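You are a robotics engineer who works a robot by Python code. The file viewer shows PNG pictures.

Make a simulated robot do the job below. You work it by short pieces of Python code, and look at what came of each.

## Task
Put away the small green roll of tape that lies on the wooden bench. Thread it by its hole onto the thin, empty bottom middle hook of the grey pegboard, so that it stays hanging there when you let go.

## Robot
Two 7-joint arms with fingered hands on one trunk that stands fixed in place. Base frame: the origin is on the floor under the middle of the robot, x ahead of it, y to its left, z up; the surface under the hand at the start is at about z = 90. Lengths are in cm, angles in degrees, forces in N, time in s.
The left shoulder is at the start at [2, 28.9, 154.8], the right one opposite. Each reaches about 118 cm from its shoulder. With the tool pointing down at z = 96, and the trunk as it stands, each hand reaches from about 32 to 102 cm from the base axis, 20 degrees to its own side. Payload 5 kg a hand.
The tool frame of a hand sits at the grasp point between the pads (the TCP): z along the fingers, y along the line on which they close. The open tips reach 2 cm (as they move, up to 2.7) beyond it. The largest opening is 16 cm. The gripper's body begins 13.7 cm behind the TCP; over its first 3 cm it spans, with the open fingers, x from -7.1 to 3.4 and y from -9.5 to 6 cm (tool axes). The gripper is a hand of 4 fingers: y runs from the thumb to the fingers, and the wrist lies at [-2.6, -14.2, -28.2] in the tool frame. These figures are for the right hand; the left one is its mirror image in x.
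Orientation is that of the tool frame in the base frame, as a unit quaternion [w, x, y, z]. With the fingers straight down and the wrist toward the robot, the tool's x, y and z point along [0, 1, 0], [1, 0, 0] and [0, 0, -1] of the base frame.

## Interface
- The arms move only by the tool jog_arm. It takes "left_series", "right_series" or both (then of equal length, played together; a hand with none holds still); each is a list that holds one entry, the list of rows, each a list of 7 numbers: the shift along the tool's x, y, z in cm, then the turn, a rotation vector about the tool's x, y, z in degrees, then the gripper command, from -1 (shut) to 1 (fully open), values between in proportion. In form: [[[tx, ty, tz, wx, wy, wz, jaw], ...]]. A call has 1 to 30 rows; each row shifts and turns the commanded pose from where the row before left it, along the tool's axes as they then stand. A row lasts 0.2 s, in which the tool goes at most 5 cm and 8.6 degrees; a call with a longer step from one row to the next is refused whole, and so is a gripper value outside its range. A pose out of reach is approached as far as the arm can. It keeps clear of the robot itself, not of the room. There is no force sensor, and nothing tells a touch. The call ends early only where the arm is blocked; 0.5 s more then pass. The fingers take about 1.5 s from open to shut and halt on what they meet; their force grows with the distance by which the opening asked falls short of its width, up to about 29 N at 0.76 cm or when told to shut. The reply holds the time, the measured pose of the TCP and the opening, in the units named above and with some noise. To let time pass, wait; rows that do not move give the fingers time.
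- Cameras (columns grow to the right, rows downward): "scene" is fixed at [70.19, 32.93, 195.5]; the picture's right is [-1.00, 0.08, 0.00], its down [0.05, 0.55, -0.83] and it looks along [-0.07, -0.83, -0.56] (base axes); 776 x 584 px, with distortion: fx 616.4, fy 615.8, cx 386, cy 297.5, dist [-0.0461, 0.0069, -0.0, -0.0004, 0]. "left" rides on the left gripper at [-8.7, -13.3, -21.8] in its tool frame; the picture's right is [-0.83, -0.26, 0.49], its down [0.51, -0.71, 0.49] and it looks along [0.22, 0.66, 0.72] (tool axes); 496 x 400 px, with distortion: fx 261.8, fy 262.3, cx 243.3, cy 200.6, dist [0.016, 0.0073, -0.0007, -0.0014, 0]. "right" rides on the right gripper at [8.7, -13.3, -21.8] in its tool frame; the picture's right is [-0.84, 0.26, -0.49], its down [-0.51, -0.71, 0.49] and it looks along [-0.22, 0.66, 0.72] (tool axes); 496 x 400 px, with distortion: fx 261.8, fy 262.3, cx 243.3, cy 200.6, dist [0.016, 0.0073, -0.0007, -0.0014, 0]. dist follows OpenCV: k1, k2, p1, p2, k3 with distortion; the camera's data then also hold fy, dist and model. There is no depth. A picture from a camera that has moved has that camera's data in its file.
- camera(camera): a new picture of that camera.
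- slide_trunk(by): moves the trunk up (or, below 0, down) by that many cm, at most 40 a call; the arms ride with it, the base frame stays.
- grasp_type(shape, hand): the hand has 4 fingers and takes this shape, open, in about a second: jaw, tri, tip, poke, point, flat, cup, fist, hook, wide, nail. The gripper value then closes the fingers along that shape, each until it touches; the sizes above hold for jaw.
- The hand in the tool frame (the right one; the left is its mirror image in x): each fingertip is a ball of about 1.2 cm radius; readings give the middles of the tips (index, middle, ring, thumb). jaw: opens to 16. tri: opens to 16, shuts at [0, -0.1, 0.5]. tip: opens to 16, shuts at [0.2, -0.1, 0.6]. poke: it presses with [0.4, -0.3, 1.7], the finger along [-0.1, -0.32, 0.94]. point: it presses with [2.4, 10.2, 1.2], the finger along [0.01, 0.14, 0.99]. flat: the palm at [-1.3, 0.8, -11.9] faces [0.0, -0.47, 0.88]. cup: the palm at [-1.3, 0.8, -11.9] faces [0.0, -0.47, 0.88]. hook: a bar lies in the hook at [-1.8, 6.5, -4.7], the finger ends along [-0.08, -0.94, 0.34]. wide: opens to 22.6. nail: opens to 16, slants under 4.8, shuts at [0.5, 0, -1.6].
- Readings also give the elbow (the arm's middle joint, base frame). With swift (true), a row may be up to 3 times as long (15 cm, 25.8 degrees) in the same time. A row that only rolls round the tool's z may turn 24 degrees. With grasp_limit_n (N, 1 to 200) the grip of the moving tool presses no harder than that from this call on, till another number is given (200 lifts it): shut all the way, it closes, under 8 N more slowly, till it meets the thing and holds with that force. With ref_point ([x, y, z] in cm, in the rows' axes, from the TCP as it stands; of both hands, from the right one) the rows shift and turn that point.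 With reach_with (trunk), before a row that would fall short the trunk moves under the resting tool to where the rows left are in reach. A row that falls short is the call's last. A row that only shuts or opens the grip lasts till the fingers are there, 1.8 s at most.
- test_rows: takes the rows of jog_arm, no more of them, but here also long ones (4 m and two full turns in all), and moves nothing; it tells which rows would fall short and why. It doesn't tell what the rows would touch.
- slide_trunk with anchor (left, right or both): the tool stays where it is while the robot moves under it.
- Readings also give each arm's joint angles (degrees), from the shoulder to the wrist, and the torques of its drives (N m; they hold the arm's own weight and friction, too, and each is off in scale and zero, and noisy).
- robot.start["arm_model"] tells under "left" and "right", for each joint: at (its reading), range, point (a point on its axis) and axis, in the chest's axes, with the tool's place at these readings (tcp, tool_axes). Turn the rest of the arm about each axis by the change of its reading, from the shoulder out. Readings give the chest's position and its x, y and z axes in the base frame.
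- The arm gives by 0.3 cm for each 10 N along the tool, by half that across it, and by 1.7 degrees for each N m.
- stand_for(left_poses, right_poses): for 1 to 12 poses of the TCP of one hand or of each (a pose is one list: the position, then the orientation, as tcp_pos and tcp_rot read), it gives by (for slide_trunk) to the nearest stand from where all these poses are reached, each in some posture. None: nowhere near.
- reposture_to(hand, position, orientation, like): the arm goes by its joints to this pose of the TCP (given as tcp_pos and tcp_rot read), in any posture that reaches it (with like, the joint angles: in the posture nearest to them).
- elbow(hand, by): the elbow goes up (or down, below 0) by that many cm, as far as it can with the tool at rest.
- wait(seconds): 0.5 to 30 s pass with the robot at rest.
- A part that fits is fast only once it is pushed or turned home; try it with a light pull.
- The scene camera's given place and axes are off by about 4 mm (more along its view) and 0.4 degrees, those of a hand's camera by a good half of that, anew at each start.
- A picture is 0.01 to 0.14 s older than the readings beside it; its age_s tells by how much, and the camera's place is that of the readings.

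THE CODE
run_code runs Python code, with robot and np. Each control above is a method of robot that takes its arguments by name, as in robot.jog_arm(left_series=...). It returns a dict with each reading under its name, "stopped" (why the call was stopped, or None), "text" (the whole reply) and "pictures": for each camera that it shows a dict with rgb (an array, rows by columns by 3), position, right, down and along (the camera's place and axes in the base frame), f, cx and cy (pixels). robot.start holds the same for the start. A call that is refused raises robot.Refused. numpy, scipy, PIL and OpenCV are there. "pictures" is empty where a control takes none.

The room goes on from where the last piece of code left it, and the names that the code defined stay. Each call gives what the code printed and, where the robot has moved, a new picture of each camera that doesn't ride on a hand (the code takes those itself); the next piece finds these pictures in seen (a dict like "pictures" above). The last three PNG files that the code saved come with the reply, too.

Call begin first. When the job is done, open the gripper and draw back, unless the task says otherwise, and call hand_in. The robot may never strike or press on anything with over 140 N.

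Request:
begin()

```text
The code runs in /workdir/runs/start0.
clock: 0.0
left_tcp_pos: [60.0, -0.26, 161.4]
left_tcp_rot: [-0.001, 0.707, 0.707, 0.0]
left_grip_width: 15.95
left_shape: jaw
left_fingertips: [[-1.02, 9.11, 0.54], [1.91, 9.16, 0.57], [4.75, 9.31, 0.05], [0.03, -9.31, 0.29]]
left_joint angles: [146.7, 18.6, 68.4, 98.9, 106.6, 72.9, -105.6]
left_joint torques: [40.99, 4.43, 8.68, -17.82, -4.29, -1.74, 0.12]
left_elbow: [26.81, 40.26, 190.07]
right_tcp_pos: [53.38, -66.75, 160.39]
right_tcp_rot: [0.0, 0.706, 0.708, 0.0]
right_grip_width: 16.01
right_shape: jaw
right_fingertips: [[1.09, 9.09, 0.51], [-1.87, 9.18, 0.62], [-4.85, 9.28, 0.0], [-0.03, -9.34, 0.35]]
right_joint angles: [170.0, 8.5, -48.7, 93.8, 37.5, -52.8, -66.7]
right_joint torques: [27.31, -20.74, -1.04, -20.63, 3.0, 1.17, -0.12]
right_elbow: [11.96, -38.33, 197.47]
trunk travel left (down, up): [-55.0, 14.0]
chest position: [1.03, -0.35, 154.75]
chest axes: [[1.0, 0.0002, -0.0058], [-0.0002, 1.0, 0.0027], [0.0058, -0.0027, 1.0]]
at 0 s; pictures: scene
```

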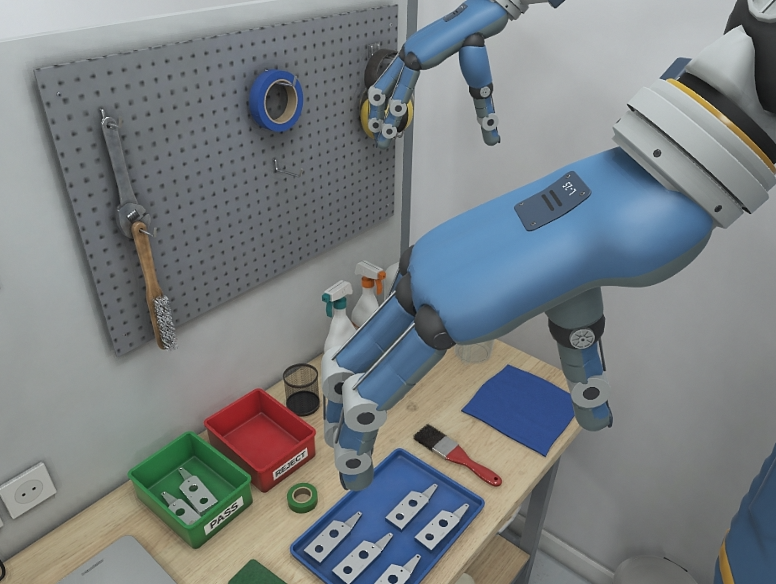

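```python
import numpy as np, cv2, json
from PIL import Image
print(robot.start.keys())
print(robot.start['arm_model'])
P={}
for c in ['scene','left','right']:
    r=robot.camera(camera=c)
    p=r['pictures'][c]; P[c]=p
    print(c,{k:v for k,v in p.items() if k!='rgb'})
    Image.fromarray(p['rgb']).resize((p['rgb'].shape[1]*2,p['rgb'].shape[0]*2),Image.LANCZOS).save(c+'.png')
print(r.keys())
```

```text
dict_keys(['stopped', 'text', 'clock', 'left_tcp_pos', 'left_tcp_rot', 'left_grip_width', 'left_shape', 'left_fingertips', 'left_joint angles', 'left_joint torques', 'left_elbow', 'right_tcp_pos', 'right_tcp_rot', 'right_grip_width', 'right_shape', 'right_fingertips', 'right_joint angles', 'right_joint torques', 'right_elbow', 'trunk travel left (down, up)', 'chest position', 'chest axes', 'pictures', 'arm_model'])
{'left': {'at': [146.73, 18.61, 68.43, 98.93, 106.64, 72.86, -105.64], 'range': [[-66.0, 170.0], [-23.0, 147.0], [-147.0, 147.0], [2.0, 144.0], [-164.0, 164.0], [-115.0, 115.0], [-172.0, 172.0]], 'point': [[1.1, 21.25, 0.04], [1.1, 29.33, 0.02], [8.01, 33.64, 10.68], [25.77, 40.64, 35.73], [32.86, 29.11, 37.52], [43.64, 3.27, 35.49], [47.0, 3.26, 31.13]], 'axis': [[0.0, -1.0, 0.0027], [-0.8393, 0.0015, 0.5437], [-0.5153, -0.3213, -0.7945], [0.7167, 0.3467, -0.605], [-0.3842, 0.9204, 0.0724], [0.7629, 0.2723, 0.5864], [-0.6102, 0.0032, 0.7923]], 'slides': [False, False, False, False, False, False, False], 'tcp': [58.18, 0.52, 7.46], 'tool_axes': [[-0.0003, 1.0, -0.0043], [0.9999, 0.0003, 0.0105], [0.0105, -0.0043, -0.9999]]}, 'right': {'at': [170.03, 8.48, -48.71, 93.82, 37.52, -52.82, -66.66], 'range': [[-66.0, 170.0], [-23.0, 147.0], [-147.0, 147.0], [2.0, 144.0], [-164.0, 164.0], [-115.0, 115.0], [-172.0, 172.0]], 'point': [[1.1, -20.4, 0.16], [1.1, -28.49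, 0.18], [3.32, -30.43, 13.26], [10.69, -37.54, 43.05], [19.59, -47.89, 42.64], [36.98, -68.45, 34.72], [40.34, -68.47, 30.36]], 'axis': [[0.0, -1.0, 0.0027], [0.9859, -0.0005, -0.1673], [0.1655, -0.1448, 0.9755], [0.7571, 0.6525, -0.0316], [0.6195, -0.7325, -0.2822], [-0.7268, -0.3994, -0.5589], [0.6107, -0.0033, -0.7918]], 'slides': [False, False, False, False, False, False, False], 'tcp': [51.54, -65.93, 6.67], 'tool_axes': [[-0.0007, 1.0, -0.0047], [0.9999, 0.0007, 0.0112], [0.0112, -0.0047, -0.9999]]}}
scene {'position': array([ 70.19,  32.93, 195.5 ]), 'right': array([-0.9967,  0.0812,  0.    ]), 'down': array([ 0.0451,  0.5535, -0.8316]), 'along': array([-0.0675, -0.8289, -0.5554]), 'f': 616.4, 'cx': 386.0, 'cy': 297.5, 'fy': 615.8, 'dist': array([-0.0461,  0.0069, -0.    , -0.0004,  0.    ]), 'model': 'radial', 'age_s': 0.044}
left {'position': array([ 46.72,  -9.04, 183.34]), 'right': array([-0.2582, -0.8339, -0.4877]), 'down': array([-0.7106,  0.5059, -0.4889]), 'along': array([ 0.6544,  0.2203, -0.7233]), 'f': 261.8, 'cx': 243.3, 'cy': 200.6, 'fy': 262.3, 'dist': array([ 0.016 ,  0.0073, -0.0007, -0.0014,  0.    ]), 'model': 'radial', 'age_s': 0.021}
right {'position': array([ 40.13, -58.14, 182.22]), 'right': array([ 0.2602, -0.8345,  0.4857]), 'down': array([-0.7094, -0.5066, -0.4902]), 'along': array([ 0.6551, -0.2169, -0.7237]), 'f': 261.8, 'cx': 243.3, 'cy': 200.6, 'fy': 262.3, 'dist': array([ 0.016 ,  0.0073, -0.0007, -0.0014,  0.    ]), 'model': 'radial', 'age_s': 0.034}
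dict_keys(['stopped', 'text', 'taken', 'pictures'])
at 0 s; pictures: scene.png, left.png, right.png
```

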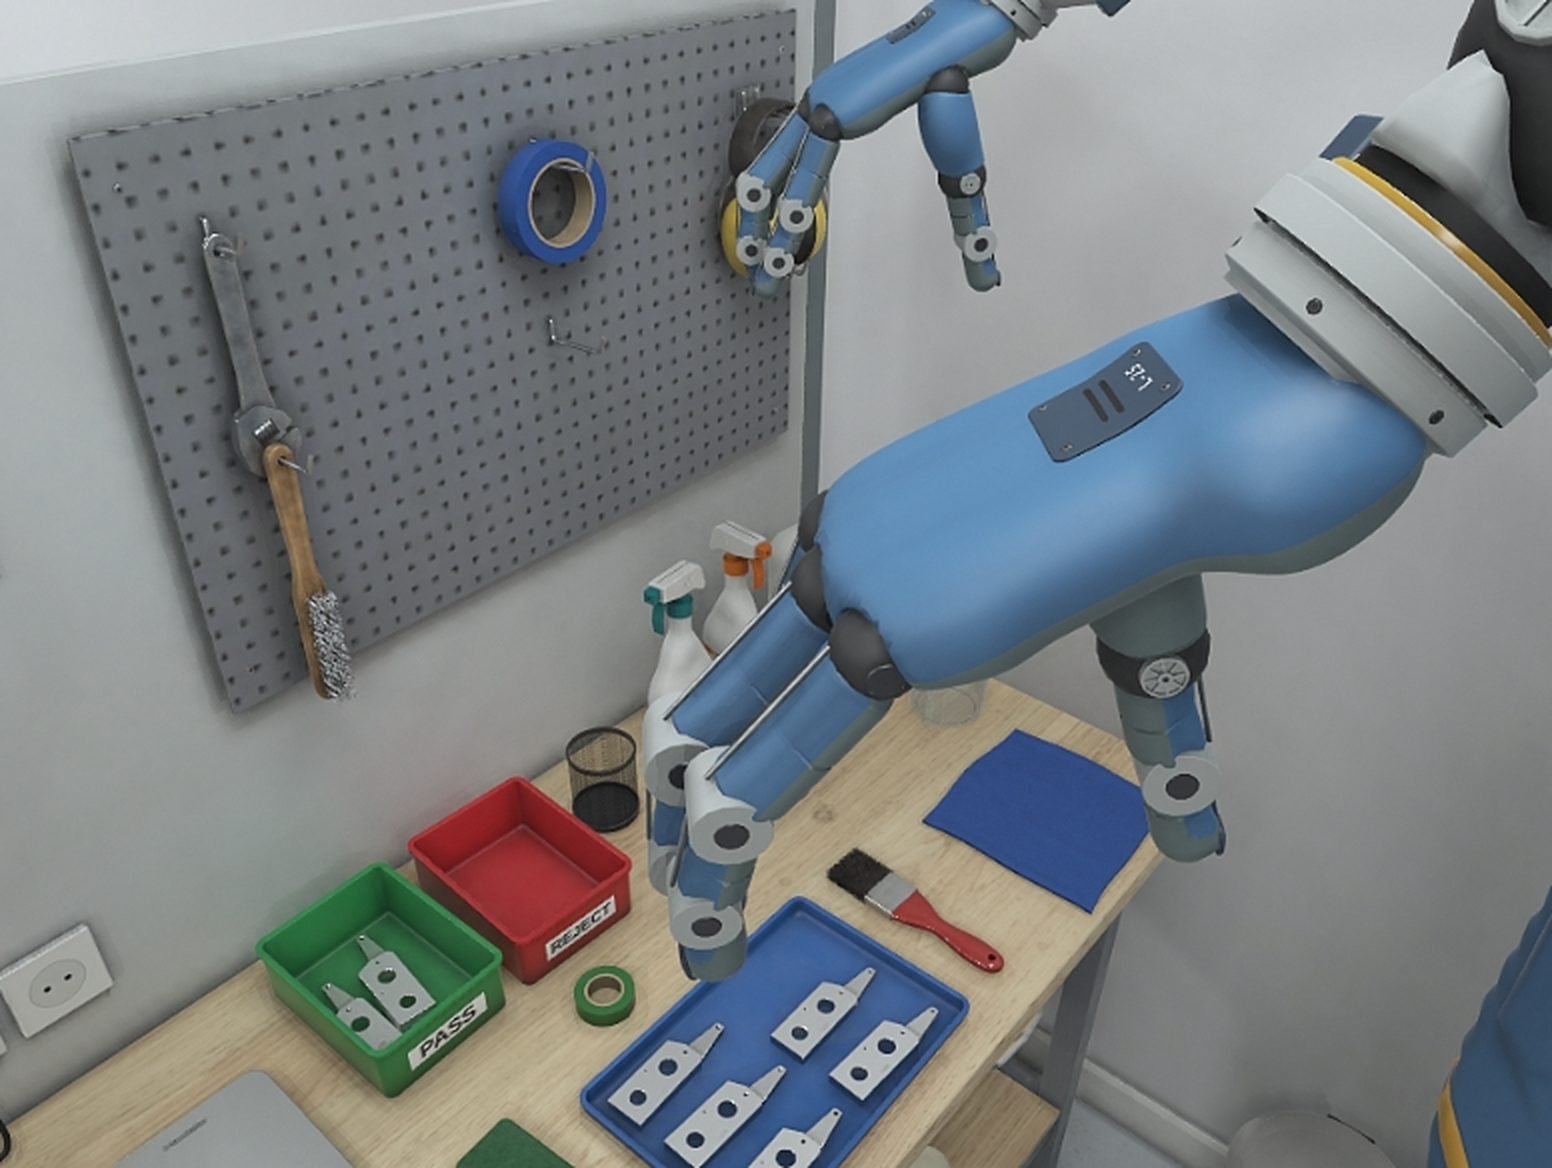

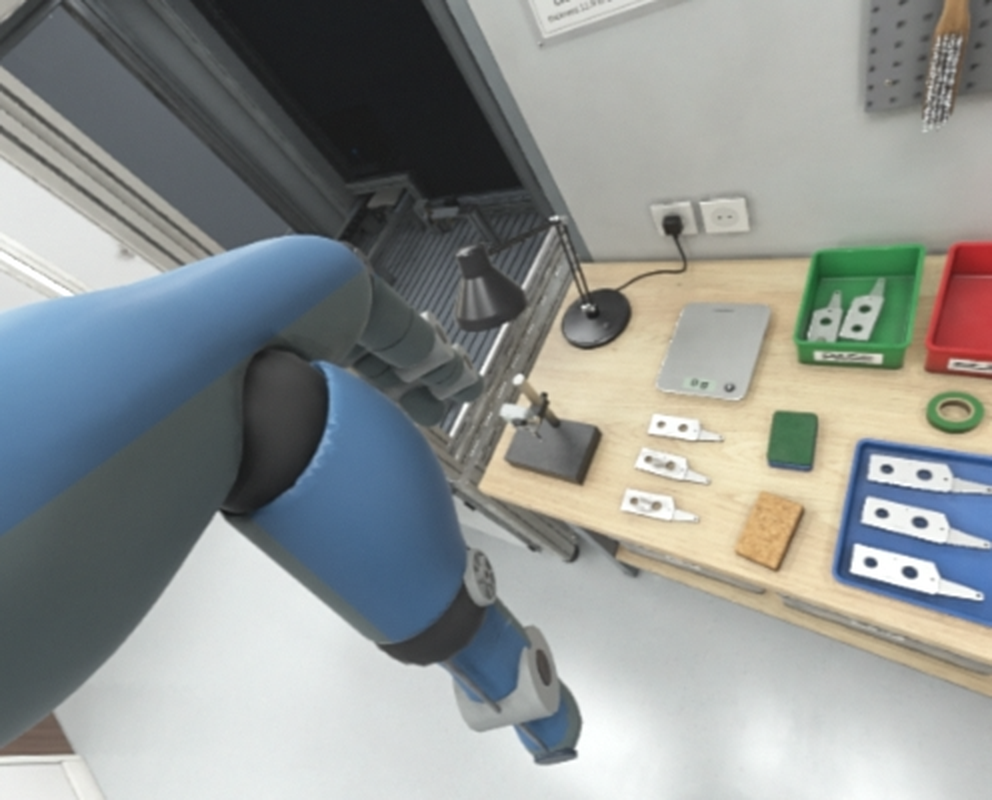

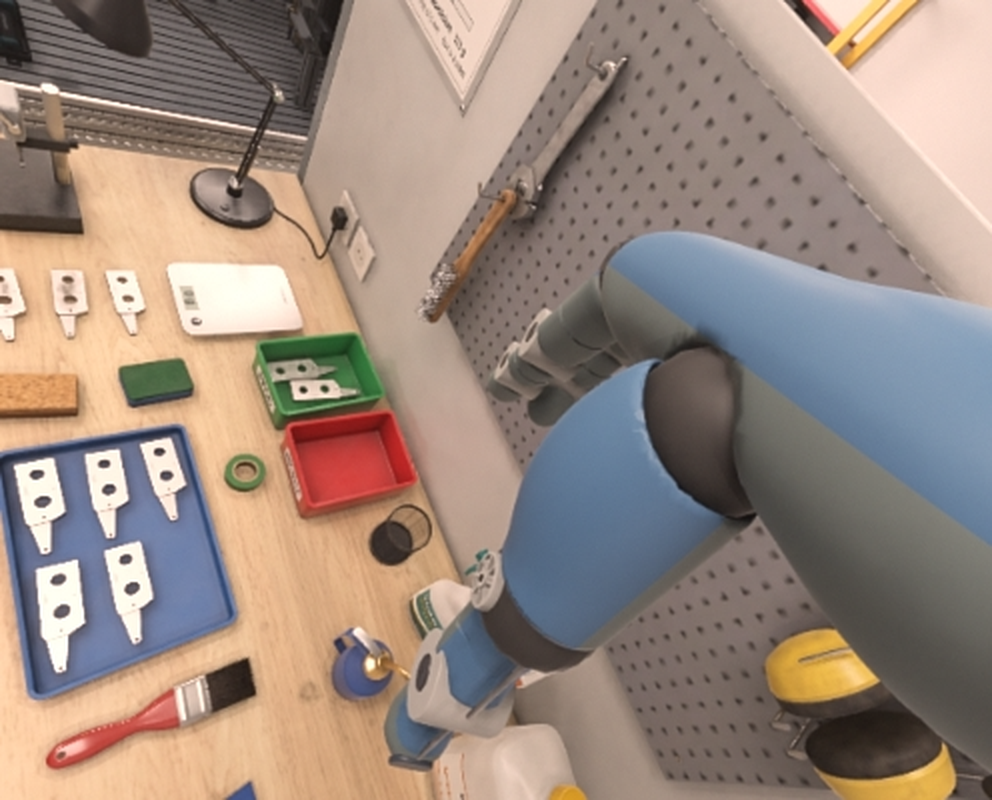

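```python
from scipy.spatial.transform import Rotation as Rot
def K(p): return np.array([[p['f'],0,p['cx']],[0,p['fy'],p['cy']],[0,0,1.]])
def RC(p):
    M=np.array([p['right'],p['down'],p['along']]).T
    u,s,vt=np.linalg.svd(M); return u@vt
def ray(p,u,v):
    x=cv2.undistortPoints(np.array([[[u,v]]],float),K(p),np.array(p['dist'],float))[0,0]
    d=RC(p)@np.array([x[0],x[1],1.]); return np.array(p['position'],float),d/np.linalg.norm(d)
def proj(p,X):
    X=np.atleast_2d(np.array(X,float)); Y=(X-p['position'])@RC(p)
    return cv2.projectPoints(Y,np.zeros(3),np.zeros(3),K(p),np.array(p['dist'],float))[0][:,0]
def tri(obs):
    A=np.zeros((3,3));b=np.zeros(3);rs=[]
    for p,u,v in obs:
        o,d=ray(p,u,v);M=np.eye(3)-np.outer(d,d);A+=M;b+=M@o;rs.append((o,M))
    X=np.linalg.solve(A,b)
    return X,[round(float(np.linalg.norm(M@(X-o))),2) for o,M in rs]
def onz(p,u,v,z):
    o,d=ray(p,u,v);return o+d*(z-o[2])/d[2]
def onplane(p,u,v,X0,n):
    o,d=ray(p,u,v);return o+d*np.dot(X0-o,n)/np.dot(d,n)
def crop(p,u0,v0,u1,v1,s,name,pts=None):
    im=Image.fromarray(p['rgb']).crop((u0,v0,u1,v1)).resize(((u1-u0)*s,(v1-v0)*s),Image.BICUBIC)
    a=np.array(im).copy()
    if pts is not None:
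        for q in np.atleast_2d(pts):
            cv2.circle(a,(int((q[0]-u0+.5)*s),int((q[1]-v0+.5)*s)),2,(255,0,0),-1)
    Image.fromarray(a).save(name); return a
np.set_printoptions(precision=2,suppress=True)
S,L,R=P['scene'],P['left'],P['right']
print('tape',tri([(S,302,494),(L,477.5,204),(R,122,234.5)]))
print('board BL',tri([(S,117,356),(L,433,55)]))
print('brush bot',tri([(S,168,348),(L,466,64),(R,216,160)]))
print('wrench hook',tri([(S,103,110),(R,312,29)]))
print('tray corner',tri([(S,290,553),(L,428,220),(R,92,213)]))
crop(S,230,50,350,200,8,'a.png')
crop(S,270,470,340,530,12,'b.png')
```

```text
tape (array([ 79.84, -49.21,  92.67]), [0.94, 0.57, 0.37])
board BL (array([112.61, -59.14, 122.51]), [0.83, 0.83])
brush bot (array([104.36, -62.39, 121.12]), [0.92, 1.22, 0.33])
wrench hook (array([105.89, -64.14, 167.1 ]), [0.44, 0.44])
tray corner (array([ 82.28, -36.94,  91.13]), [0.59, 0.56, 0.17])
at 0 s; pictures: a.png, b.png
```

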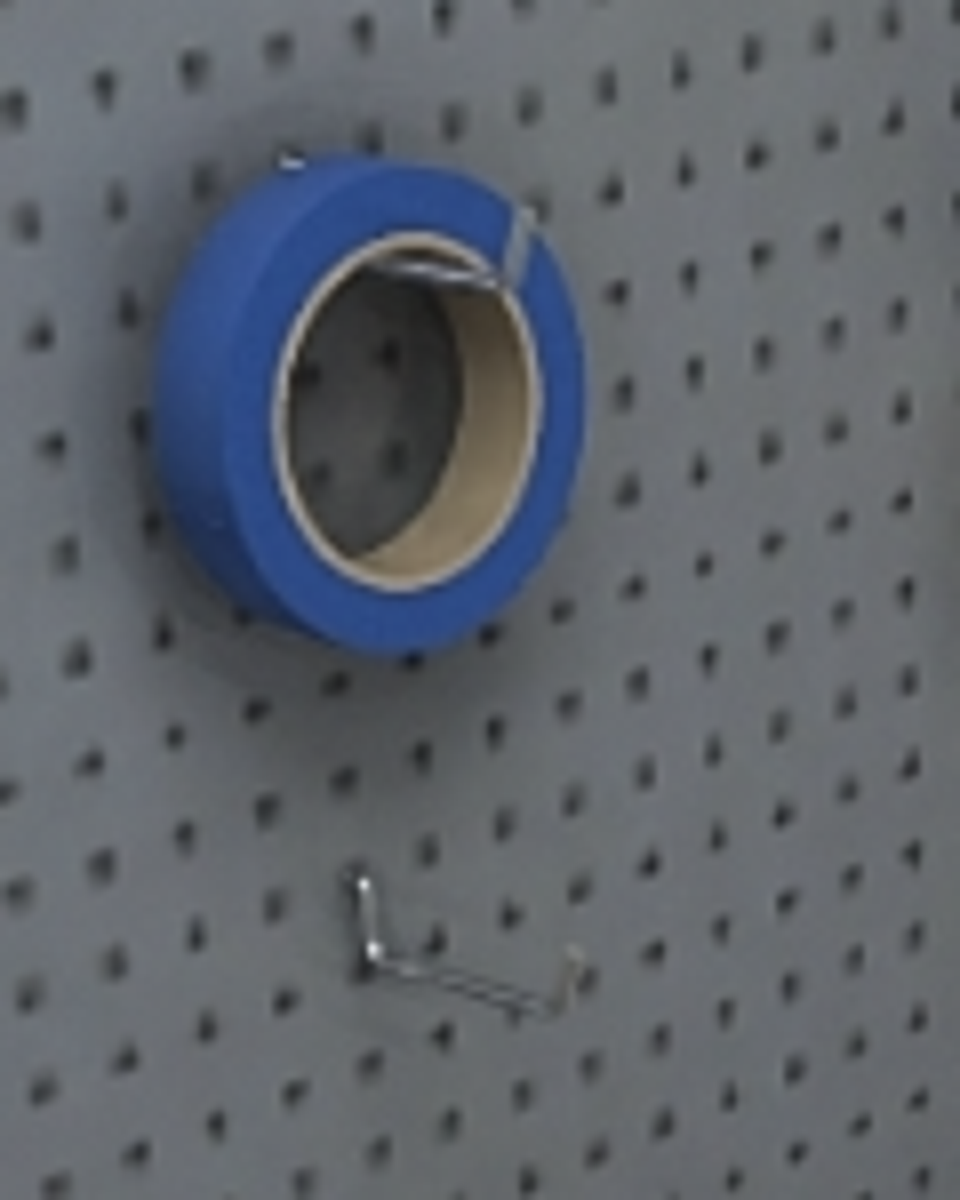

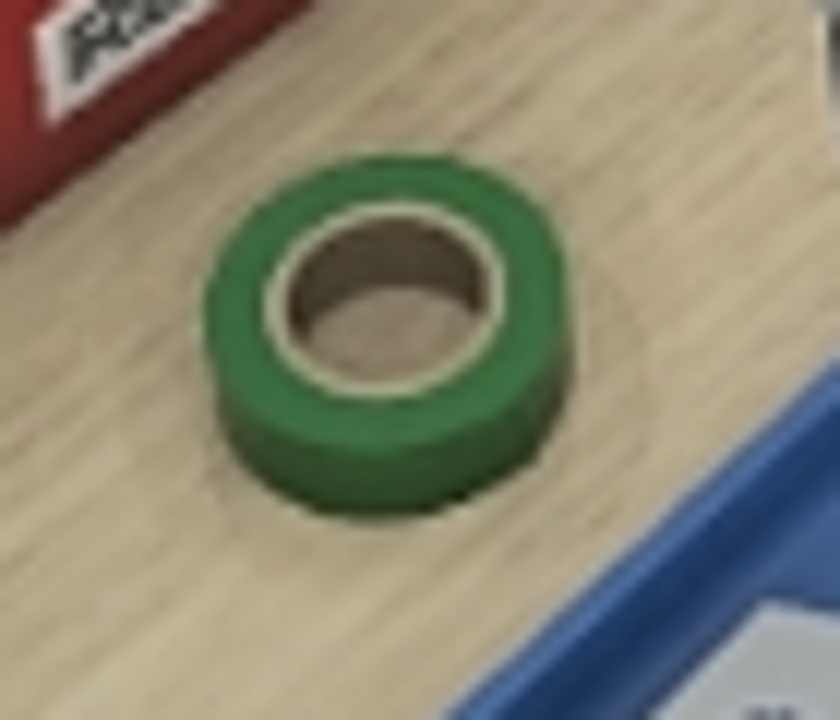

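```python
for nm,p,u,v in [('wallbot',S,0,555),('wallbot',S,130,480),('wallbot',S,320,355),('wallbotL',L,292,131),('wallbotL',L,400,128),('wallR',R,150,90),('wallR',R,220,275),
  ('front',S,465,570),('front',S,585,425),('frontL',L,240,245),('frontL',L,495,338),('redcorner',S,263,492),('redcorner',S,315,455),('greenc',S,195,547),('greenc',S,252,502),('trayc',S,400,452),('trayc',S,291,555)]:
    print(nm,onz(p,u,v,90))
# board top edge and bottom edge direction
for a,b in [((34,69),(397,5)),((117,356),(393,215))]:
    o,d1=ray(S,*a);o,d2=ray(S,*b);n=np.cross(d1,d2);h=np.cross(n,[0,0,1]);h/=np.linalg.norm(h);print(h,np.degrees(np.arctan2(h[1],h[0])))
# tape size
z=92
for p,pts in [(S,[(287.0,497),(317.5,493)]),(S,[(293.7,495.5),(310.5,494.5)])]:
    a=onz(p,*pts[0],z);b=onz(p,*pts[1],z);print(a,b,np.linalg.norm(a-b))
```

```text
wallbot [138.62 -41.55  90.  ]
wallbot [118.   -58.46  90.  ]
wallbot [ 77.44 -98.03  90.  ]
wallbotL [155.09 -18.41  90.  ]
wallbotL [120.6  -53.08  90.  ]
wallR [155.02 -19.4   90.  ]
wallR [ 84.02 -87.3   90.  ]
front [ 50.11 -32.05  90.  ]
front [ 14.86 -66.53  90.  ]
frontL [109.43  27.88  90.  ]
frontL [ 49.84 -28.89  90.  ]
redcorner [ 89.1  -53.21  90.  ]
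redcorner [ 78.32 -62.6   90.  ]
greenc [101.19 -40.93  90.  ]
greenc [ 91.17 -50.8   90.  ]
trayc [ 59.3  -61.96  90.  ]
trayc [ 82.58 -37.84  90.  ]
[ 0.74  0.67 -0.  ] 42.03884945834656
[ 0.72  0.69 -0.  ] 43.958093437478276
[ 83.74 -49.93  92.  ] [ 77.52 -50.47  92.  ] 6.233980262989357
[ 82.38 -50.21  92.  ] [ 78.95 -50.2   92.  ] 3.429976737475816
at 0 s; pictures: none, as the robot has not moved
```

```python
th=np.radians(43.7);U=np.array([np.cos(th),np.sin(th),0]);N=np.array([-np.sin(th),np.cos(th),0]);Z=np.array([0,0,1.])
def W(X): return np.array([np.dot(X,U),np.dot(X,N),np.asarray(X)[...,2]]).T
def B(w): return w[0]*U+w[1]*N+w[2]*Z
X0=-120.3*N
for nm,u,v in [('hooktop',275,159),('hookbase',276.3,169),('TL',34,69),('TR',397,5),('BL',117,356),('BR',393,215)]:
    X=onplane(S,u,v,X0,N);print(nm,X,W(X))
hb=onplane(S,276.3,169,X0+0.3*N,N)
for nm,u,v in [('bend',299,176),('tip',301.5,169)]:
    X=onplane(S,u,v,hb,U);print(nm,X,W(X))
print('tape',W(np.array([80.3,-50,92])))
for X in [[89.1,-53.2,90],[78.3,-62.6,90],[101.2,-40.9,90],[91.2,-50.8,90],[59.3,-62,90],[82.6,-37.8,90],[50,-32,90],[2,-28.9,154.8],[2,28.9,154.8]]:print(X,W(np.array(X)))
# rectified board
def rect(p,u0,u1,z0,z1,n0,s=12):
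    us=np.arange(u1,u0,-1/s);zs=np.arange(z1,z0,-1/s)
    uu,zz=np.meshgrid(us,zs)
    X=uu[...,None]*U+zz[...,None]*Z+n0*N
    q=proj(p,X.reshape(-1,3)).reshape(*uu.shape,2).astype(np.float32)
    return cv2.remap(p['rgb'],q[...,0],q[...,1],cv2.INTER_CUBIC)
Image.fromarray(rect(S,-55,50,115,185,-120.3)).save('a.png')
Image.fromarray(rect(R,-55,50,115,185,-120.3)).save('b.png')
```

```text
hooktop [ 82.89 -87.18 149.91] [  -0.31 -120.3   149.91]
hookbase [ 82.84 -87.23 147.74] [  -0.38 -120.3   147.74]
TL [112.25 -59.13 175.12] [  40.3  -120.3   175.12]
TR [  55.88 -113.    174.64] [ -37.68 -120.3   174.64]
BL [112.62 -58.77 123.74] [  40.82 -120.3   123.74]
BR [  56.52 -112.39  124.  ] [ -36.79 -120.3   124.  ]
bend [ 77.99 -81.83 148.28] [  -0.15 -113.04  148.28]
tip [ 77.36 -81.16 149.98] [  -0.15 -112.12  149.98]
tape [ 23.51 -91.63  92.  ]
[89.1, -53.2, 90] [  27.66 -100.02   90.  ]
[78.3, -62.6, 90] [ 13.36 -99.35  90.  ]
[101.2, -40.9, 90] [ 44.91 -99.49  90.  ]
[91.2, -50.8, 90] [ 30.84 -99.74  90.  ]
[59.3, -62, 90] [  0.04 -85.79  90.  ]
[82.6, -37.8, 90] [ 33.6 -84.4  90. ]
[50, -32, 90] [ 14.04 -57.68  90.  ]
[2, -28.9, 154.8] [-18.52 -22.28 154.8 ]
[2, 28.9, 154.8] [ 21.41  19.51 154.8 ]
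at 0 s; pictures: a.png, b.png
```

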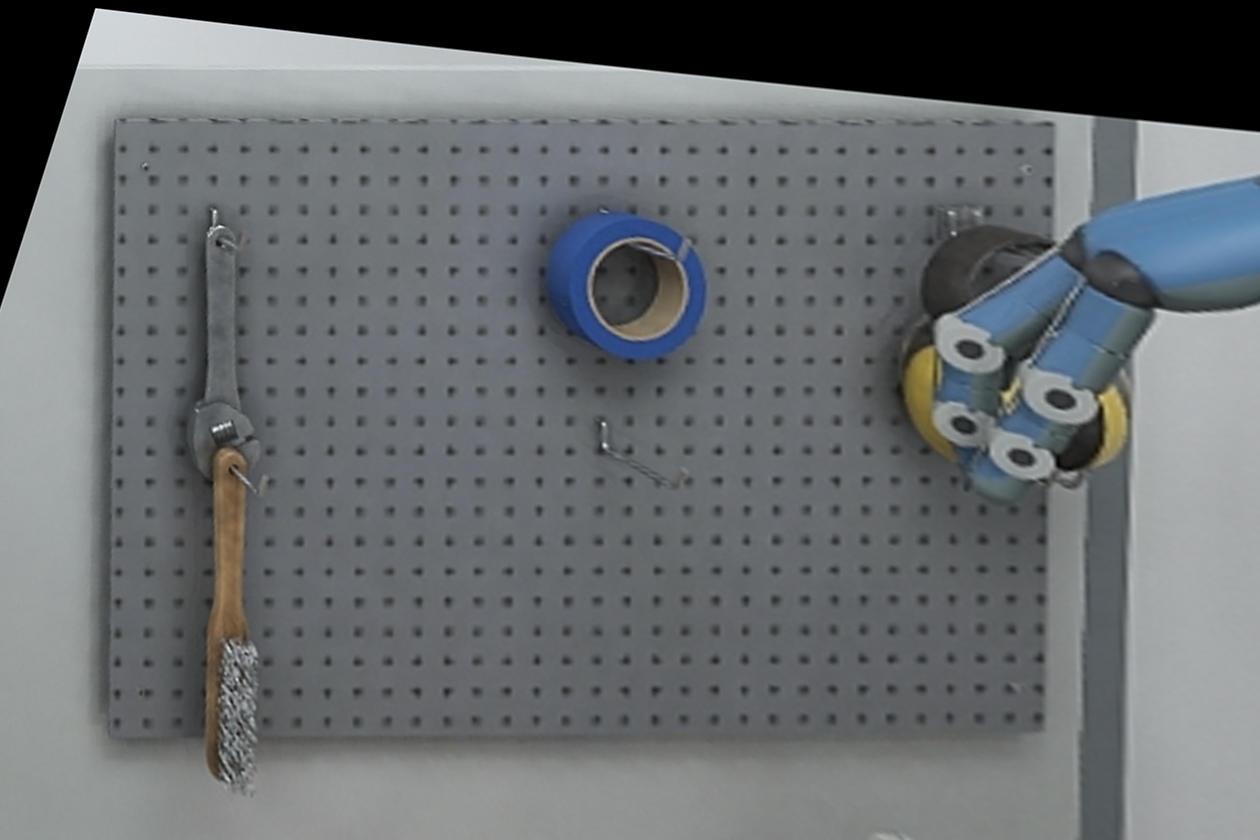

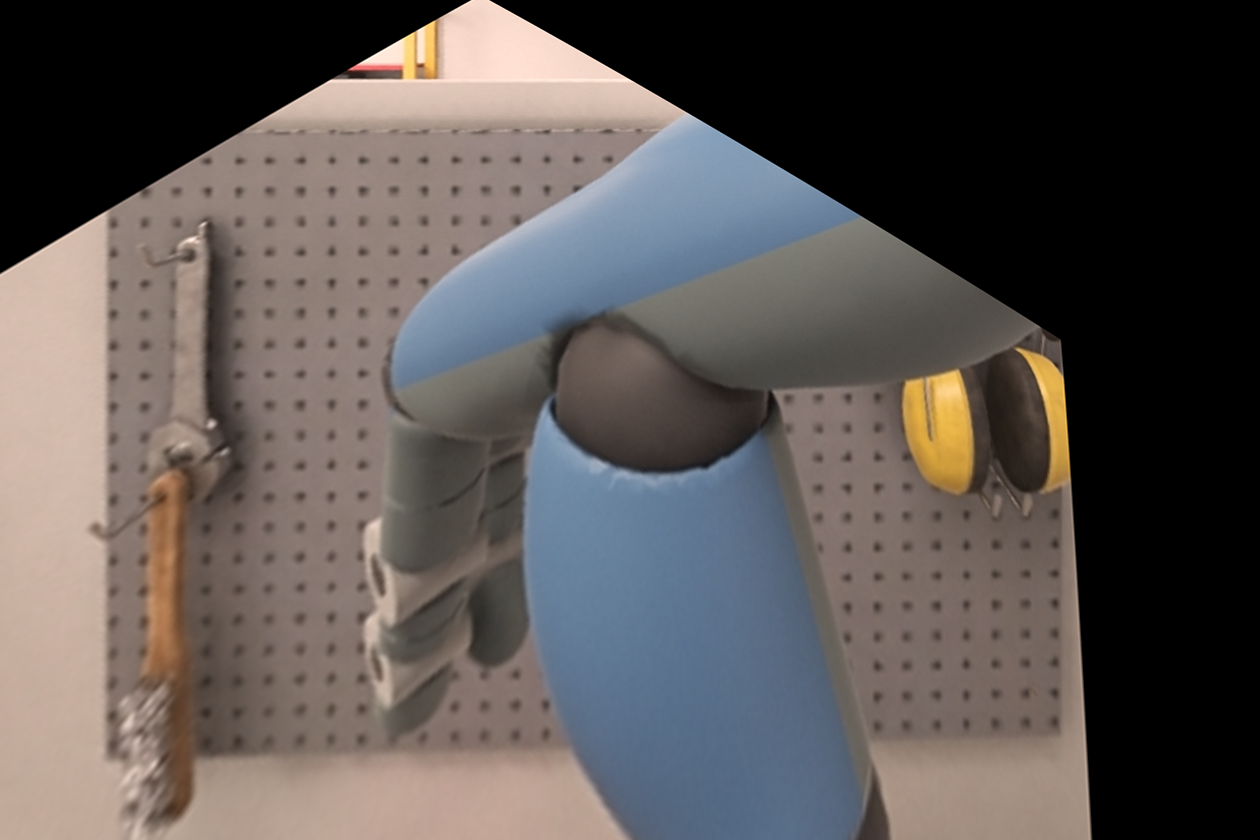

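```python
st=dict(robot.start)
def upd(r):
    for k,v in r.items():
        if k not in('pictures',): st[k]=v
    if r.get('stopped'): print('STOPPED',r['stopped'])
    return r
def q2R(q): return Rot.from_quat([q[1],q[2],q[3],q[0]]).as_matrix()
def R2q(M):
    q=Rot.from_matrix(M).as_quat();return [float(q[3]),float(q[0]),float(q[1]),float(q[2])]
def pose(h='right'): return np.array(st[h+'_tcp_pos'],float),q2R(st[h+'_tcp_rot'])
def axes(y,z):
    z=np.array(z,float);z/=np.linalg.norm(z);y=np.array(y,float);y=y-z*np.dot(y,z);y/=np.linalg.norm(y)
    return np.array([np.cross(y,z),y,z]).T
JAW={'left':1.,'right':1.}
def mkrows(p0,R0,p1,R1,jaw,step=3.5,astep=7.):
    rv=Rot.from_matrix(R0.T@R1).as_rotvec()
    n=int(max(1,np.ceil(np.linalg.norm(p1-p0)/step),np.ceil(np.degrees(np.linalg.norm(rv))/astep)))
    rows=[];Rc=R0
    for i in range(n):
        rows.append([float(x) for x in list(Rc.T@(p1-p0)/n)+list(np.degrees(rv)/n)+[jaw]])
        Rc=Rc@Rot.from_rotvec(rv/n).as_matrix()
    return rows
def go(p1,R1=None,h='right',jaw=None,step=3.5,astep=7.,quiet=False,**kw):
    p0,R0=pose(h);p1=np.array(p1,float)
    if R1 is None:R1=R0
    if jaw is not None:JAW[h]=jaw
    rows=mkrows(p0,R0,p1,R1,JAW[h],step,astep)
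    for i in range(0,len(rows),30):
        r=upd(robot.jog_arm(**{h+'_series':[rows[i:i+30]]},**kw))
        if r.get('stopped'):break
    p,Rn=pose(h)
    if not quiet:print(h,'W',W(p),'err',p-p1,'ang',round(np.degrees(np.linalg.norm(Rot.from_matrix(Rn.T@R1).as_rotvec())),2),'grip',st[h+'_grip_width'],'J',st[h+'_joint angles'],'elbowW',W(np.array(st[h+'_elbow'])))
    return r
def test(ps,h='right'):
    p0,R0=pose(h);rows=[]
    for p1,R1 in ps:
        rows+=mkrows(p0,R0,np.array(p1,float),R1,JAW[h],100,170);p0,R0=np.array(p1,float),R1
    print(robot.test_rows(**{h+'_series':[rows]})['text'])
def grip(j,h='right',**kw):
    JAW[h]=j
    r=upd(robot.jog_arm(**{h+'_series':[[[0,0,0,0,0,0,j]]]},**kw));print('grip',st[h+'_grip_width'],st[h+'_fingertips']);return r
def cam(c,name=None,s=2):
    p=robot.camera(camera=c)['pictures'][c]
    if name:Image.fromarray(p['rgb']).resize((p['rgb'].shape[1]*s,p['rgb'].shape[0]*s),Image.LANCZOS).save(name)
    return p
r=upd(robot.grasp_type(shape='tri',hand='right'));print(r['text'])
grip(0.15)
grip(-0.22)
cam('right','a.png')
Rg=axes(U,-Z)
for nm,Rh in [('y=U',axes(U,-N)),('y=Z',axes(Z,-N)),('y=U+Z',axes(U+Z,-N)),('y=-U',axes(-U,-N))]:
    print(nm);test([(B([0,-95,150]),Rh),(B([0,-116,148]),Rh)])
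print('grasp');test([(B([23.5,-88,125]),Rg),(B([23.5,-91.6,92]),Rg)])
```

```text
clock: 0.9
left_tcp_pos: [59.95, -0.3, 161.41]
left_tcp_rot: [-0.001, 0.707, 0.707, 0.0]
left_grip_width: 15.95
left_shape: jaw
left_fingertips: [[-1.02, 9.11, 0.54], [1.91, 9.16, 0.57], [4.75, 9.31, 0.05], [0.03, -9.31, 0.29]]
left_joint angles: [146.7, 18.5, 68.5, 98.8, 106.7, 73.0, -105.7]
left_joint torques: [41.43, 4.01, 8.44, -18.12, -4.42, -1.74, 0.11]
left_elbow: [26.81, 40.26, 190.07]
right_tcp_pos: [53.46, -66.86, 160.17]
right_tcp_rot: [-0.001, 0.707, 0.707, 0.0]
right_grip_width: 15.8
right_shape: tri
right_fingertips: [[1.51, 9.06, 0.51], [-1.53, 9.27, 0.55], [-4.5, -1.09, -8.37], [-0.03, -9.34, 0.35]]
right_joint angles: [170.0, 8.5, -48.7, 93.8, 37.5, -52.9, -66.6]
right_joint torques: [27.08, -20.76, -1.1, -21.34, 2.98, 1.11, -0.05]
right_elbow: [11.91, -37.96, 197.78]
trunk travel left (down, up): [-55.0, 14.0]
chest position: [1.02, -0.36, 154.75]
chest axes: [[1.0, 0.0, -0.0057], [0.0, 1.0, 0.0028], [0.0057, -0.0028, 1.0]]
grip 9.08 [[1.45, 5.78, 0.61], [-1.53, 5.79, 0.67], [-4.48, -1.1, -8.73], [0.02, -6.11, 0.5]]
grip 6.13 [[1.49, 4.31, 0.74], [-1.43, 4.37, 0.61], [-4.48, -1.1, -8.73], [0.05, -4.51, 0.44]]
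y=U
right hand would fall short: row 1, 2 (row 1: joint 2, 5, 7 at its end (1 is at the shoulder); short by 2.4 cm and 14.0 degrees; another posture of the arm reaches the last pose; with reach_with the robot looks for a place from which the rows are in reach)
right fingertips at the last pose, as now bent (base frame): [[83.8, -81.5, 146.6], [83.8, -81.4, 149.6], [73.4, -78.4, 152.6], [77.3, -87.4, 148.1]]
y=Z
right hand would fall short: row 1, 2 (row 1: joint 5 at its end (1 is at the shoulder); short by 6.7 cm and 41.0 degrees; another posture of the arm reaches the last pose; with reach_with the robot looks for a place from which the rows are in reach)
right fingertips at the last pose, as now bent (base frame): [[81.8, -83.4, 152.4], [79.6, -85.4, 152.4], [71.0, -80.7, 147.0], [80.6, -84.3, 143.6]]
y=U+Z
right hand would fall short: row 1, 2 (row 1: joint 5, 7 at its end (1 is at the shoulder); short by 4.7 cm and 25.0 degrees; another posture of the arm reaches the last pose; with reach_with the robot looks for a place from which the rows are in reach)
right fingertips at the last pose, as now bent (base frame): [[83.7, -81.6, 150.1], [82.1, -83.0, 152.2], [71.4, -80.3, 150.5], [78.3, -86.5, 145.0]]
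y=-U
right hand would fall short: row 1, 2 (row 1: joint 2, 5 at its end (1 is at the shoulder); short by 7.4 cm and 66.0 degrees; another posture of the arm reaches the last pose; with reach_with the robot looks for a place from which the rows are in reach)
right fingertips at the last pose, as now bent (base frame): [[77.6, -87.4, 149.6], [77.5, -87.3, 146.6], [75.1, -76.9, 143.6], [83.8, -81.2, 148.1]]
grasp
every row is in reach
right fingertips at the last pose, as now bent (base frame): [[82.7, -46.1, 91.4], [84.7, -48.3, 91.5], [82.9, -54.2, 100.8], [77.3, -53.2, 91.6]]
at 5 s; pictures: scene, a.png
```

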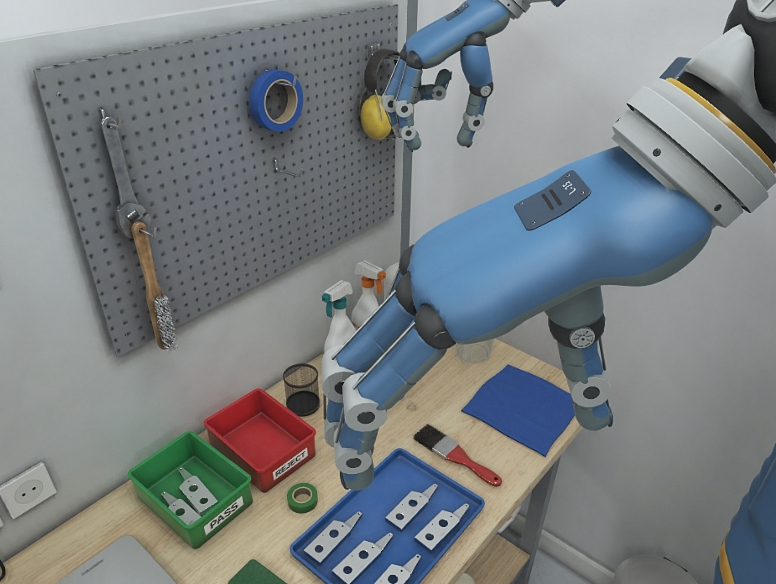

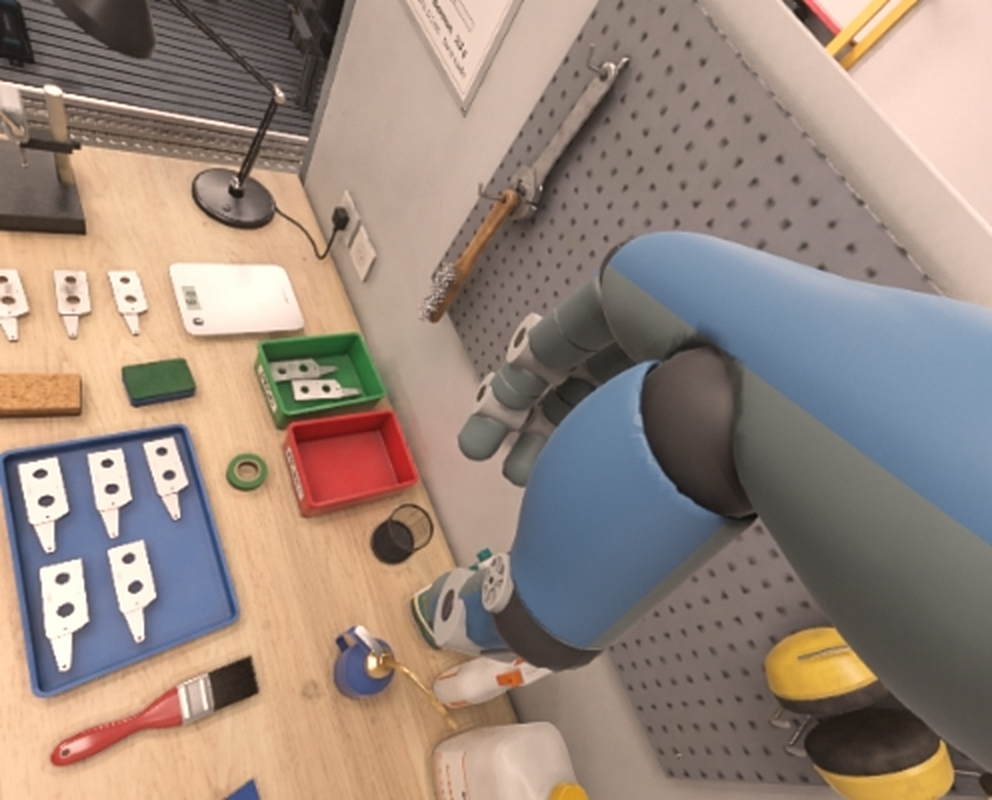

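```python
from scipy.optimize import least_squares
AM=robot.start['arm_model']
def fk(q,h='right',dz=0.,full=False):
    m=AM[h];Rm=np.eye(3);t=np.zeros(3);pts=[]
    for i in range(7):
        a=np.array(m['axis'][i]);a=a/np.linalg.norm(a);c=np.array(m['point'][i])
        pts.append(Rm@c+t)
        Ri=Rot.from_rotvec(a*np.radians(q[i]-m['at'][i])).as_matrix()
        t=t+Rm@(c-Ri@c);Rm=Rm@Ri
    C=np.array(st['chest axes']).T;c0=np.array(st['chest position'])+[0,0,dz]
    p=c0+C@(Rm@np.array(m['tcp'])+t);Rt=C@Rm@np.array(m['tool_axes']).T
    if full:return p,Rt,[c0+C@x for x in pts]
    return p,Rt
print(fk(st['right_joint angles']),pose())
def ik(p,Rt,q0,h='right',dz=0.,w=0.02,ref=None):
    rg=np.array(AM[h]['range']);q0=np.clip(q0,rg[:,0]+.5,rg[:,1]-.5)
    if ref is None:ref=q0
    def f(q):
        a,b=fk(q,h,dz);return np.r_[a-p,30*Rot.from_matrix(b.T@Rt).as_rotvec(),w*np.radians(q-ref)]
    s=least_squares(f,q0,bounds=(rg[:,0],rg[:,1]),max_nfev=60);return s.x,np.linalg.norm(s.fun[:6])
def sols(p,Rt,h='right',dz=0.,n=14):
    rg=np.array(AM[h]['range']);rng=np.random.default_rng(0);out=[]
    for i in range(n):
        q,e=ik(p,Rt,rng.uniform(rg[:,0],rg[:,1])*0.7+0.3*rg.mean(1),h,dz)
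        if e<0.1:out.append((min((q-rg[:,0]).min(),(rg[:,1]-q).min()),q))
    out.sort(key=lambda x:-x[0])
    for m,q in out[:6]:print('  margin',round(m),q.round(0),'elbowW',W(fk(q,h,dz,True)[2][3]))
    return out
for nm,p,Rh in [('grasp',B([23.5,-91.6,92]),Rg),('y=U',B([0,-116,148]),axes(U,-N)),('y=U+Z',B([0,-116,148]),axes(U+Z,-N)),('y=Z',B([0,-116,148]),axes(Z,-N))]:
    print(nm);sols(p,Rh)
```

```text
(array([ 52.35, -66.12, 161.1 ]), array([[-0.,  1.,  0.],
       [ 1.,  0.,  0.],
       [ 0.,  0., -1.]])) (array([ 53.11, -66.65, 160.51]), array([[-0.,  1., -0.],
       [ 1.,  0.,  0.],
       [ 0., -0., -1.]]))
grasp
  margin 31 [ 63.  39.  93.  33. -49. -46. -74.] elbowW [-11.86 -63.37 138.01]
  margin 31 [ 66.  38.  81.  33. -38. -44. -77.] elbowW [-11.32 -63.8  139.33]
  margin 31 [ 65.  39.  86.  33. -43. -45. -75.] elbowW [-11.59 -63.62 138.74]
  margin 31 [ 65.  39.  85.  33. -41. -45. -76.] elbowW [-11.5  -63.69 138.95]
  margin 31 [ 69.  38.  69.  33. -26. -43. -80.] elbowW [-10.54 -64.12 140.61]
  margin 31 [  80.   26.    8.   33.   46.  -46. -103.] elbowW [ -3.36 -63.35 144.74]
y=U
  margin 37 [133.  25. -37.  90. -36.  64. -58.] elbowW [-10.12 -58.66 179.79]
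  margin 30 [ 140.   81.   28.   90.  -36.   18. -136.] elbowW [-43.19 -59.43 159.24]
  margin 29 [  59.    6. -118.   90.   26.   73.   29.] elbowW [  4.04 -54.8  133.56]
  margin 26 [144.  41. -22.  90. -45.  50. -76.] elbowW [-23.52 -59.48 179.42]
  margin 23 [145.  79.  21.  90. 141. -20.  49.] elbowW [-42.8  -59.5  160.63]
  margin 22 [ 115.   85.   58.   90.  -27.   16. -150.] elbowW [-43.78 -59.27 156.11]
y=U+Z
  margin 58 [ 79.  81.  83.  86. -61.  49. -83.] elbowW [-40.91 -61.03 152.45]
  margin 58 [ 77.  81.  85.  86. -61.  49. -83.] elbowW [-40.97 -60.98 152.23]
  margin 58 [ 82.  80.  80.  86. -61.  49. -82.] elbowW [-40.84 -61.09 152.74]
  margin 58 [ 87.  80.  73.  86. -60.  50. -82.] elbowW [-40.67 -61.22 153.37]
  margin 58 [105.  79.  51.  86. -58.  54. -79.] elbowW [-39.83 -61.7  155.82]
  margin 43 [127.  70.  18.  86. -51.  63. -71.] elbowW [-36.17 -62.82 162.26]
y=Z
  margin 39 [ 62.  69. 101.  79. -54.  76. -56.] elbowW [-33.81 -63.54 146.24]
  margin 38 [ 65.  69.  97.  79. -52.  77. -55.] elbowW [-33.67 -63.74 146.95]
  margin 37 [ 55.  68. 110.  79. -56.  74. -57.] elbowW [-34.05 -63.09 144.65]
  margin 36 [ 69.  69.  91.  79. -51.  79. -54.] elbowW [-33.41 -64.03 148.05]
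  margin 32 [ 84.  68.  69.  79. -44.  83. -50.] elbowW [-32.13 -64.89 151.68]
  margin 32 [ 76.  69.  81.  79. 132. -81. 128.] elbowW [-32.9  -64.45 149.73]
at 5 s; pictures: none, as the robot has not moved
```

```python
import datetime;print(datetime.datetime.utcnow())
p,R0=pose()
go(B([-5,-72,150]),R0)
Rh=axes(U+Z,-N)
pt=B([0,-85,145])
q,e=ik(pt,Rh,np.array([70,85,85,110,-60,50,-80.]));print(q,e)
r=upd(robot.reposture_to(hand='right',position=[float(x) for x in pt],orientation=R2q(Rh),like=[float(x) for x in q]))
print(r['text'])
V=[cam('right','a.png')]
```

```text
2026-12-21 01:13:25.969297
right W [ -4.86 -72.08 150.07] err [0.15 0.04 0.07] ang 0.11 grip 6.18 J [170.6, -5.4, -51.8, 122.7, 59.6, -45.1, -89.2] elbowW [-10.91 -27.58 198.43]
[  67.     94.03   81.34  134.46  -56.5    77.97 -108.39] 1.967132072823685e-05
Traceback (most recent call last):
  File "code7", line 8, in <module>
    r=upd(robot.reposture_to(hand='right',position=[float(x) for x in pt],orientation=R2q(Rh),like=[float(x) for x in q]))
          ~~~~~~~~~~~~~~~~~~^^^^^^^^^^^^^^^^^^^^^^^^^^^^^^^^^^^^^^^^^^^^^^^^^^^^^^^^^^^^^^^^^^^^^^^^^^^^^^^^^^^^^^^^^^^^^
Refused: it found no way there; nothing moved
at 7 s; pictures: scene
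```

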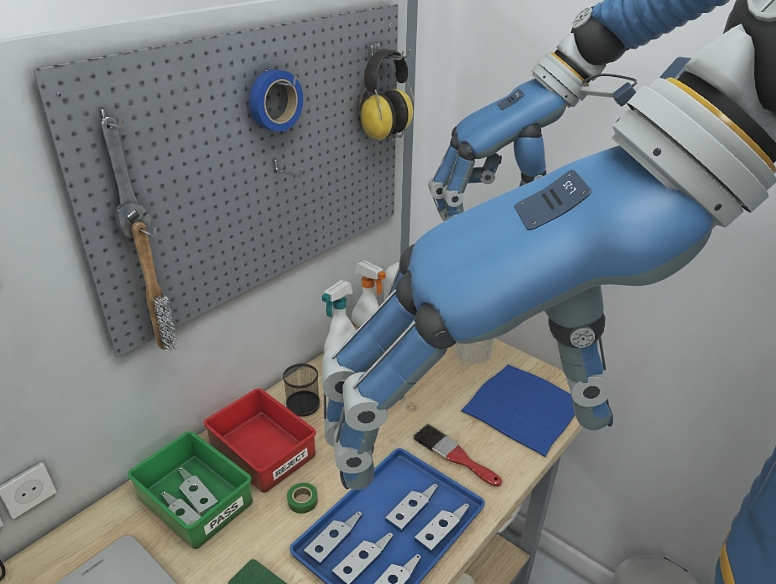

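```python
for u,v in [(560,560),(610,580),(535,545)]:
    X=onz(S,u,v,0);print(X,W(X))
pl,Rl=pose('left')
test([(np.array([48,25,150.]),Rl)],'left')
go([48,25,150.],Rl,h='left')
test([(B([5,-82,125]),Rg)])
Rv=cam('right','a.png')
```

```text
[ -1.01 -88.28   0.  ] [-61.73 -63.13   0.  ]
[-15.77 -79.21   0.  ] [-66.13 -46.37   0.  ]
[  6.11 -94.97   0.  ] [-61.2  -72.89   0.  ]
every row is in reach
left fingertips at the last pose, as now bent (base frame): [[56.8, 24.1, 149.6], [56.9, 27.1, 149.5], [56.9, 30.0, 150.1], [38.4, 25.2, 149.8]]
left W [ 52.12 -14.65 150.16] err [-0.2   0.42  0.16] ang 0.11 grip 15.96 J [153.4, 58.5, 60.9, 135.8, 95.0, 76.2, -106.7] elbowW [ 55.99  36.91 177.16]
every row is in reach
right fingertips at the last pose, as now bent (base frame): [[62.4, -51.9, 124.2], [64.5, -54.2, 124.3], [62.6, -60.0, 133.6], [57.0, -59.1, 124.4]]
at 10 s; pictures: scene, a.png
```

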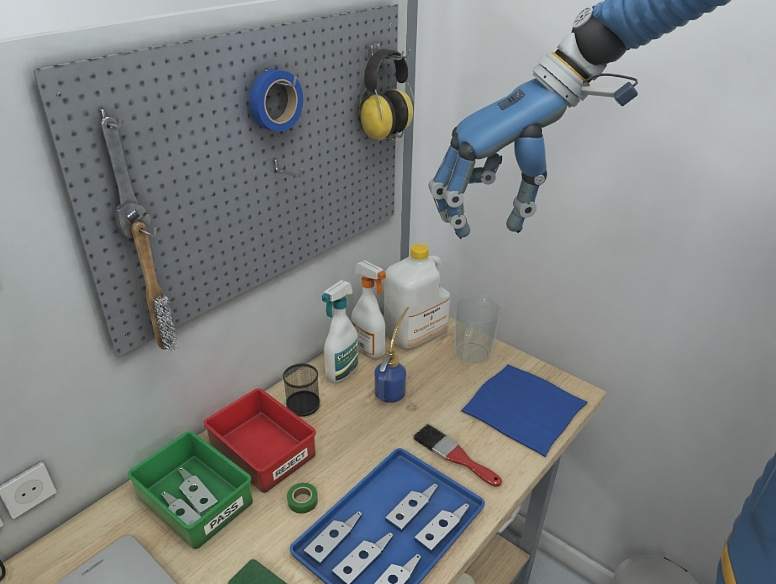

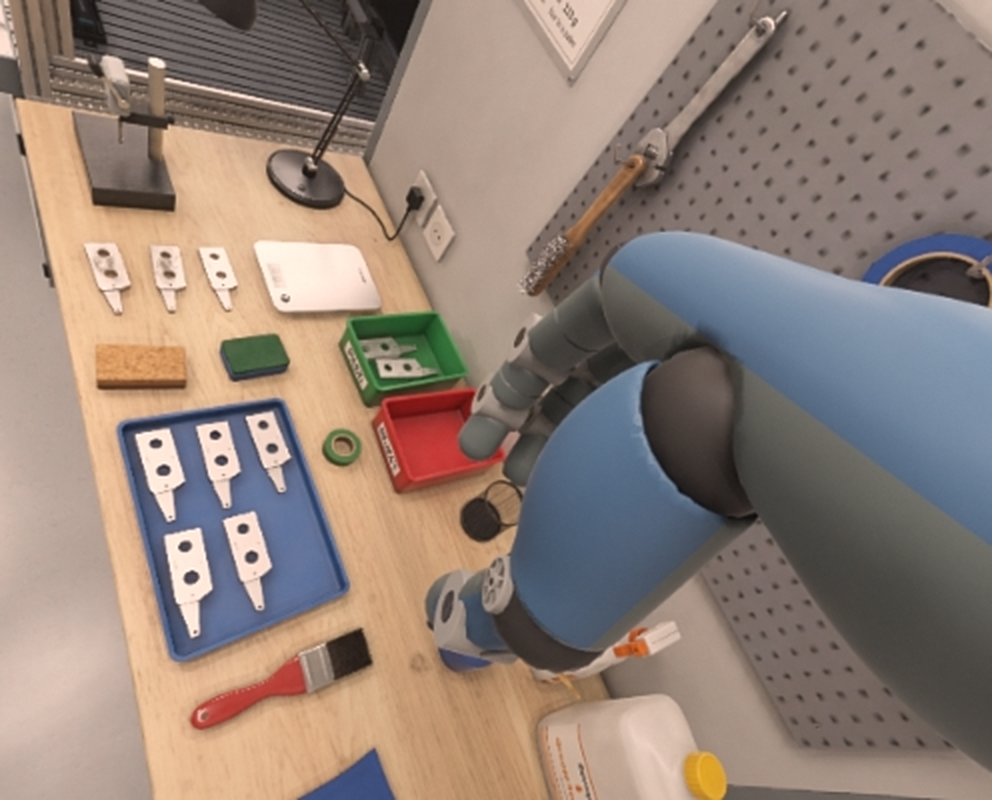

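```python
S=cam('scene')
go(B([15,-84,125]),Rg,jaw=0.2)
T=[cam('right','a.png')]
X=onz(S,390,400,90);print('oil',W(X))
```

```text
right W [ 14.92 -84.48 124.85] err [ 0.27 -0.4  -0.15] ang 0.42 grip 9.31 J [130.7, 13.8, -30.0, 88.0, 68.5, -54.5, -120.6] elbowW [ -2.12 -55.2  180.61]
oil [-11.12 -98.61  90.  ]
at 13 s; pictures: scene, a.png
```

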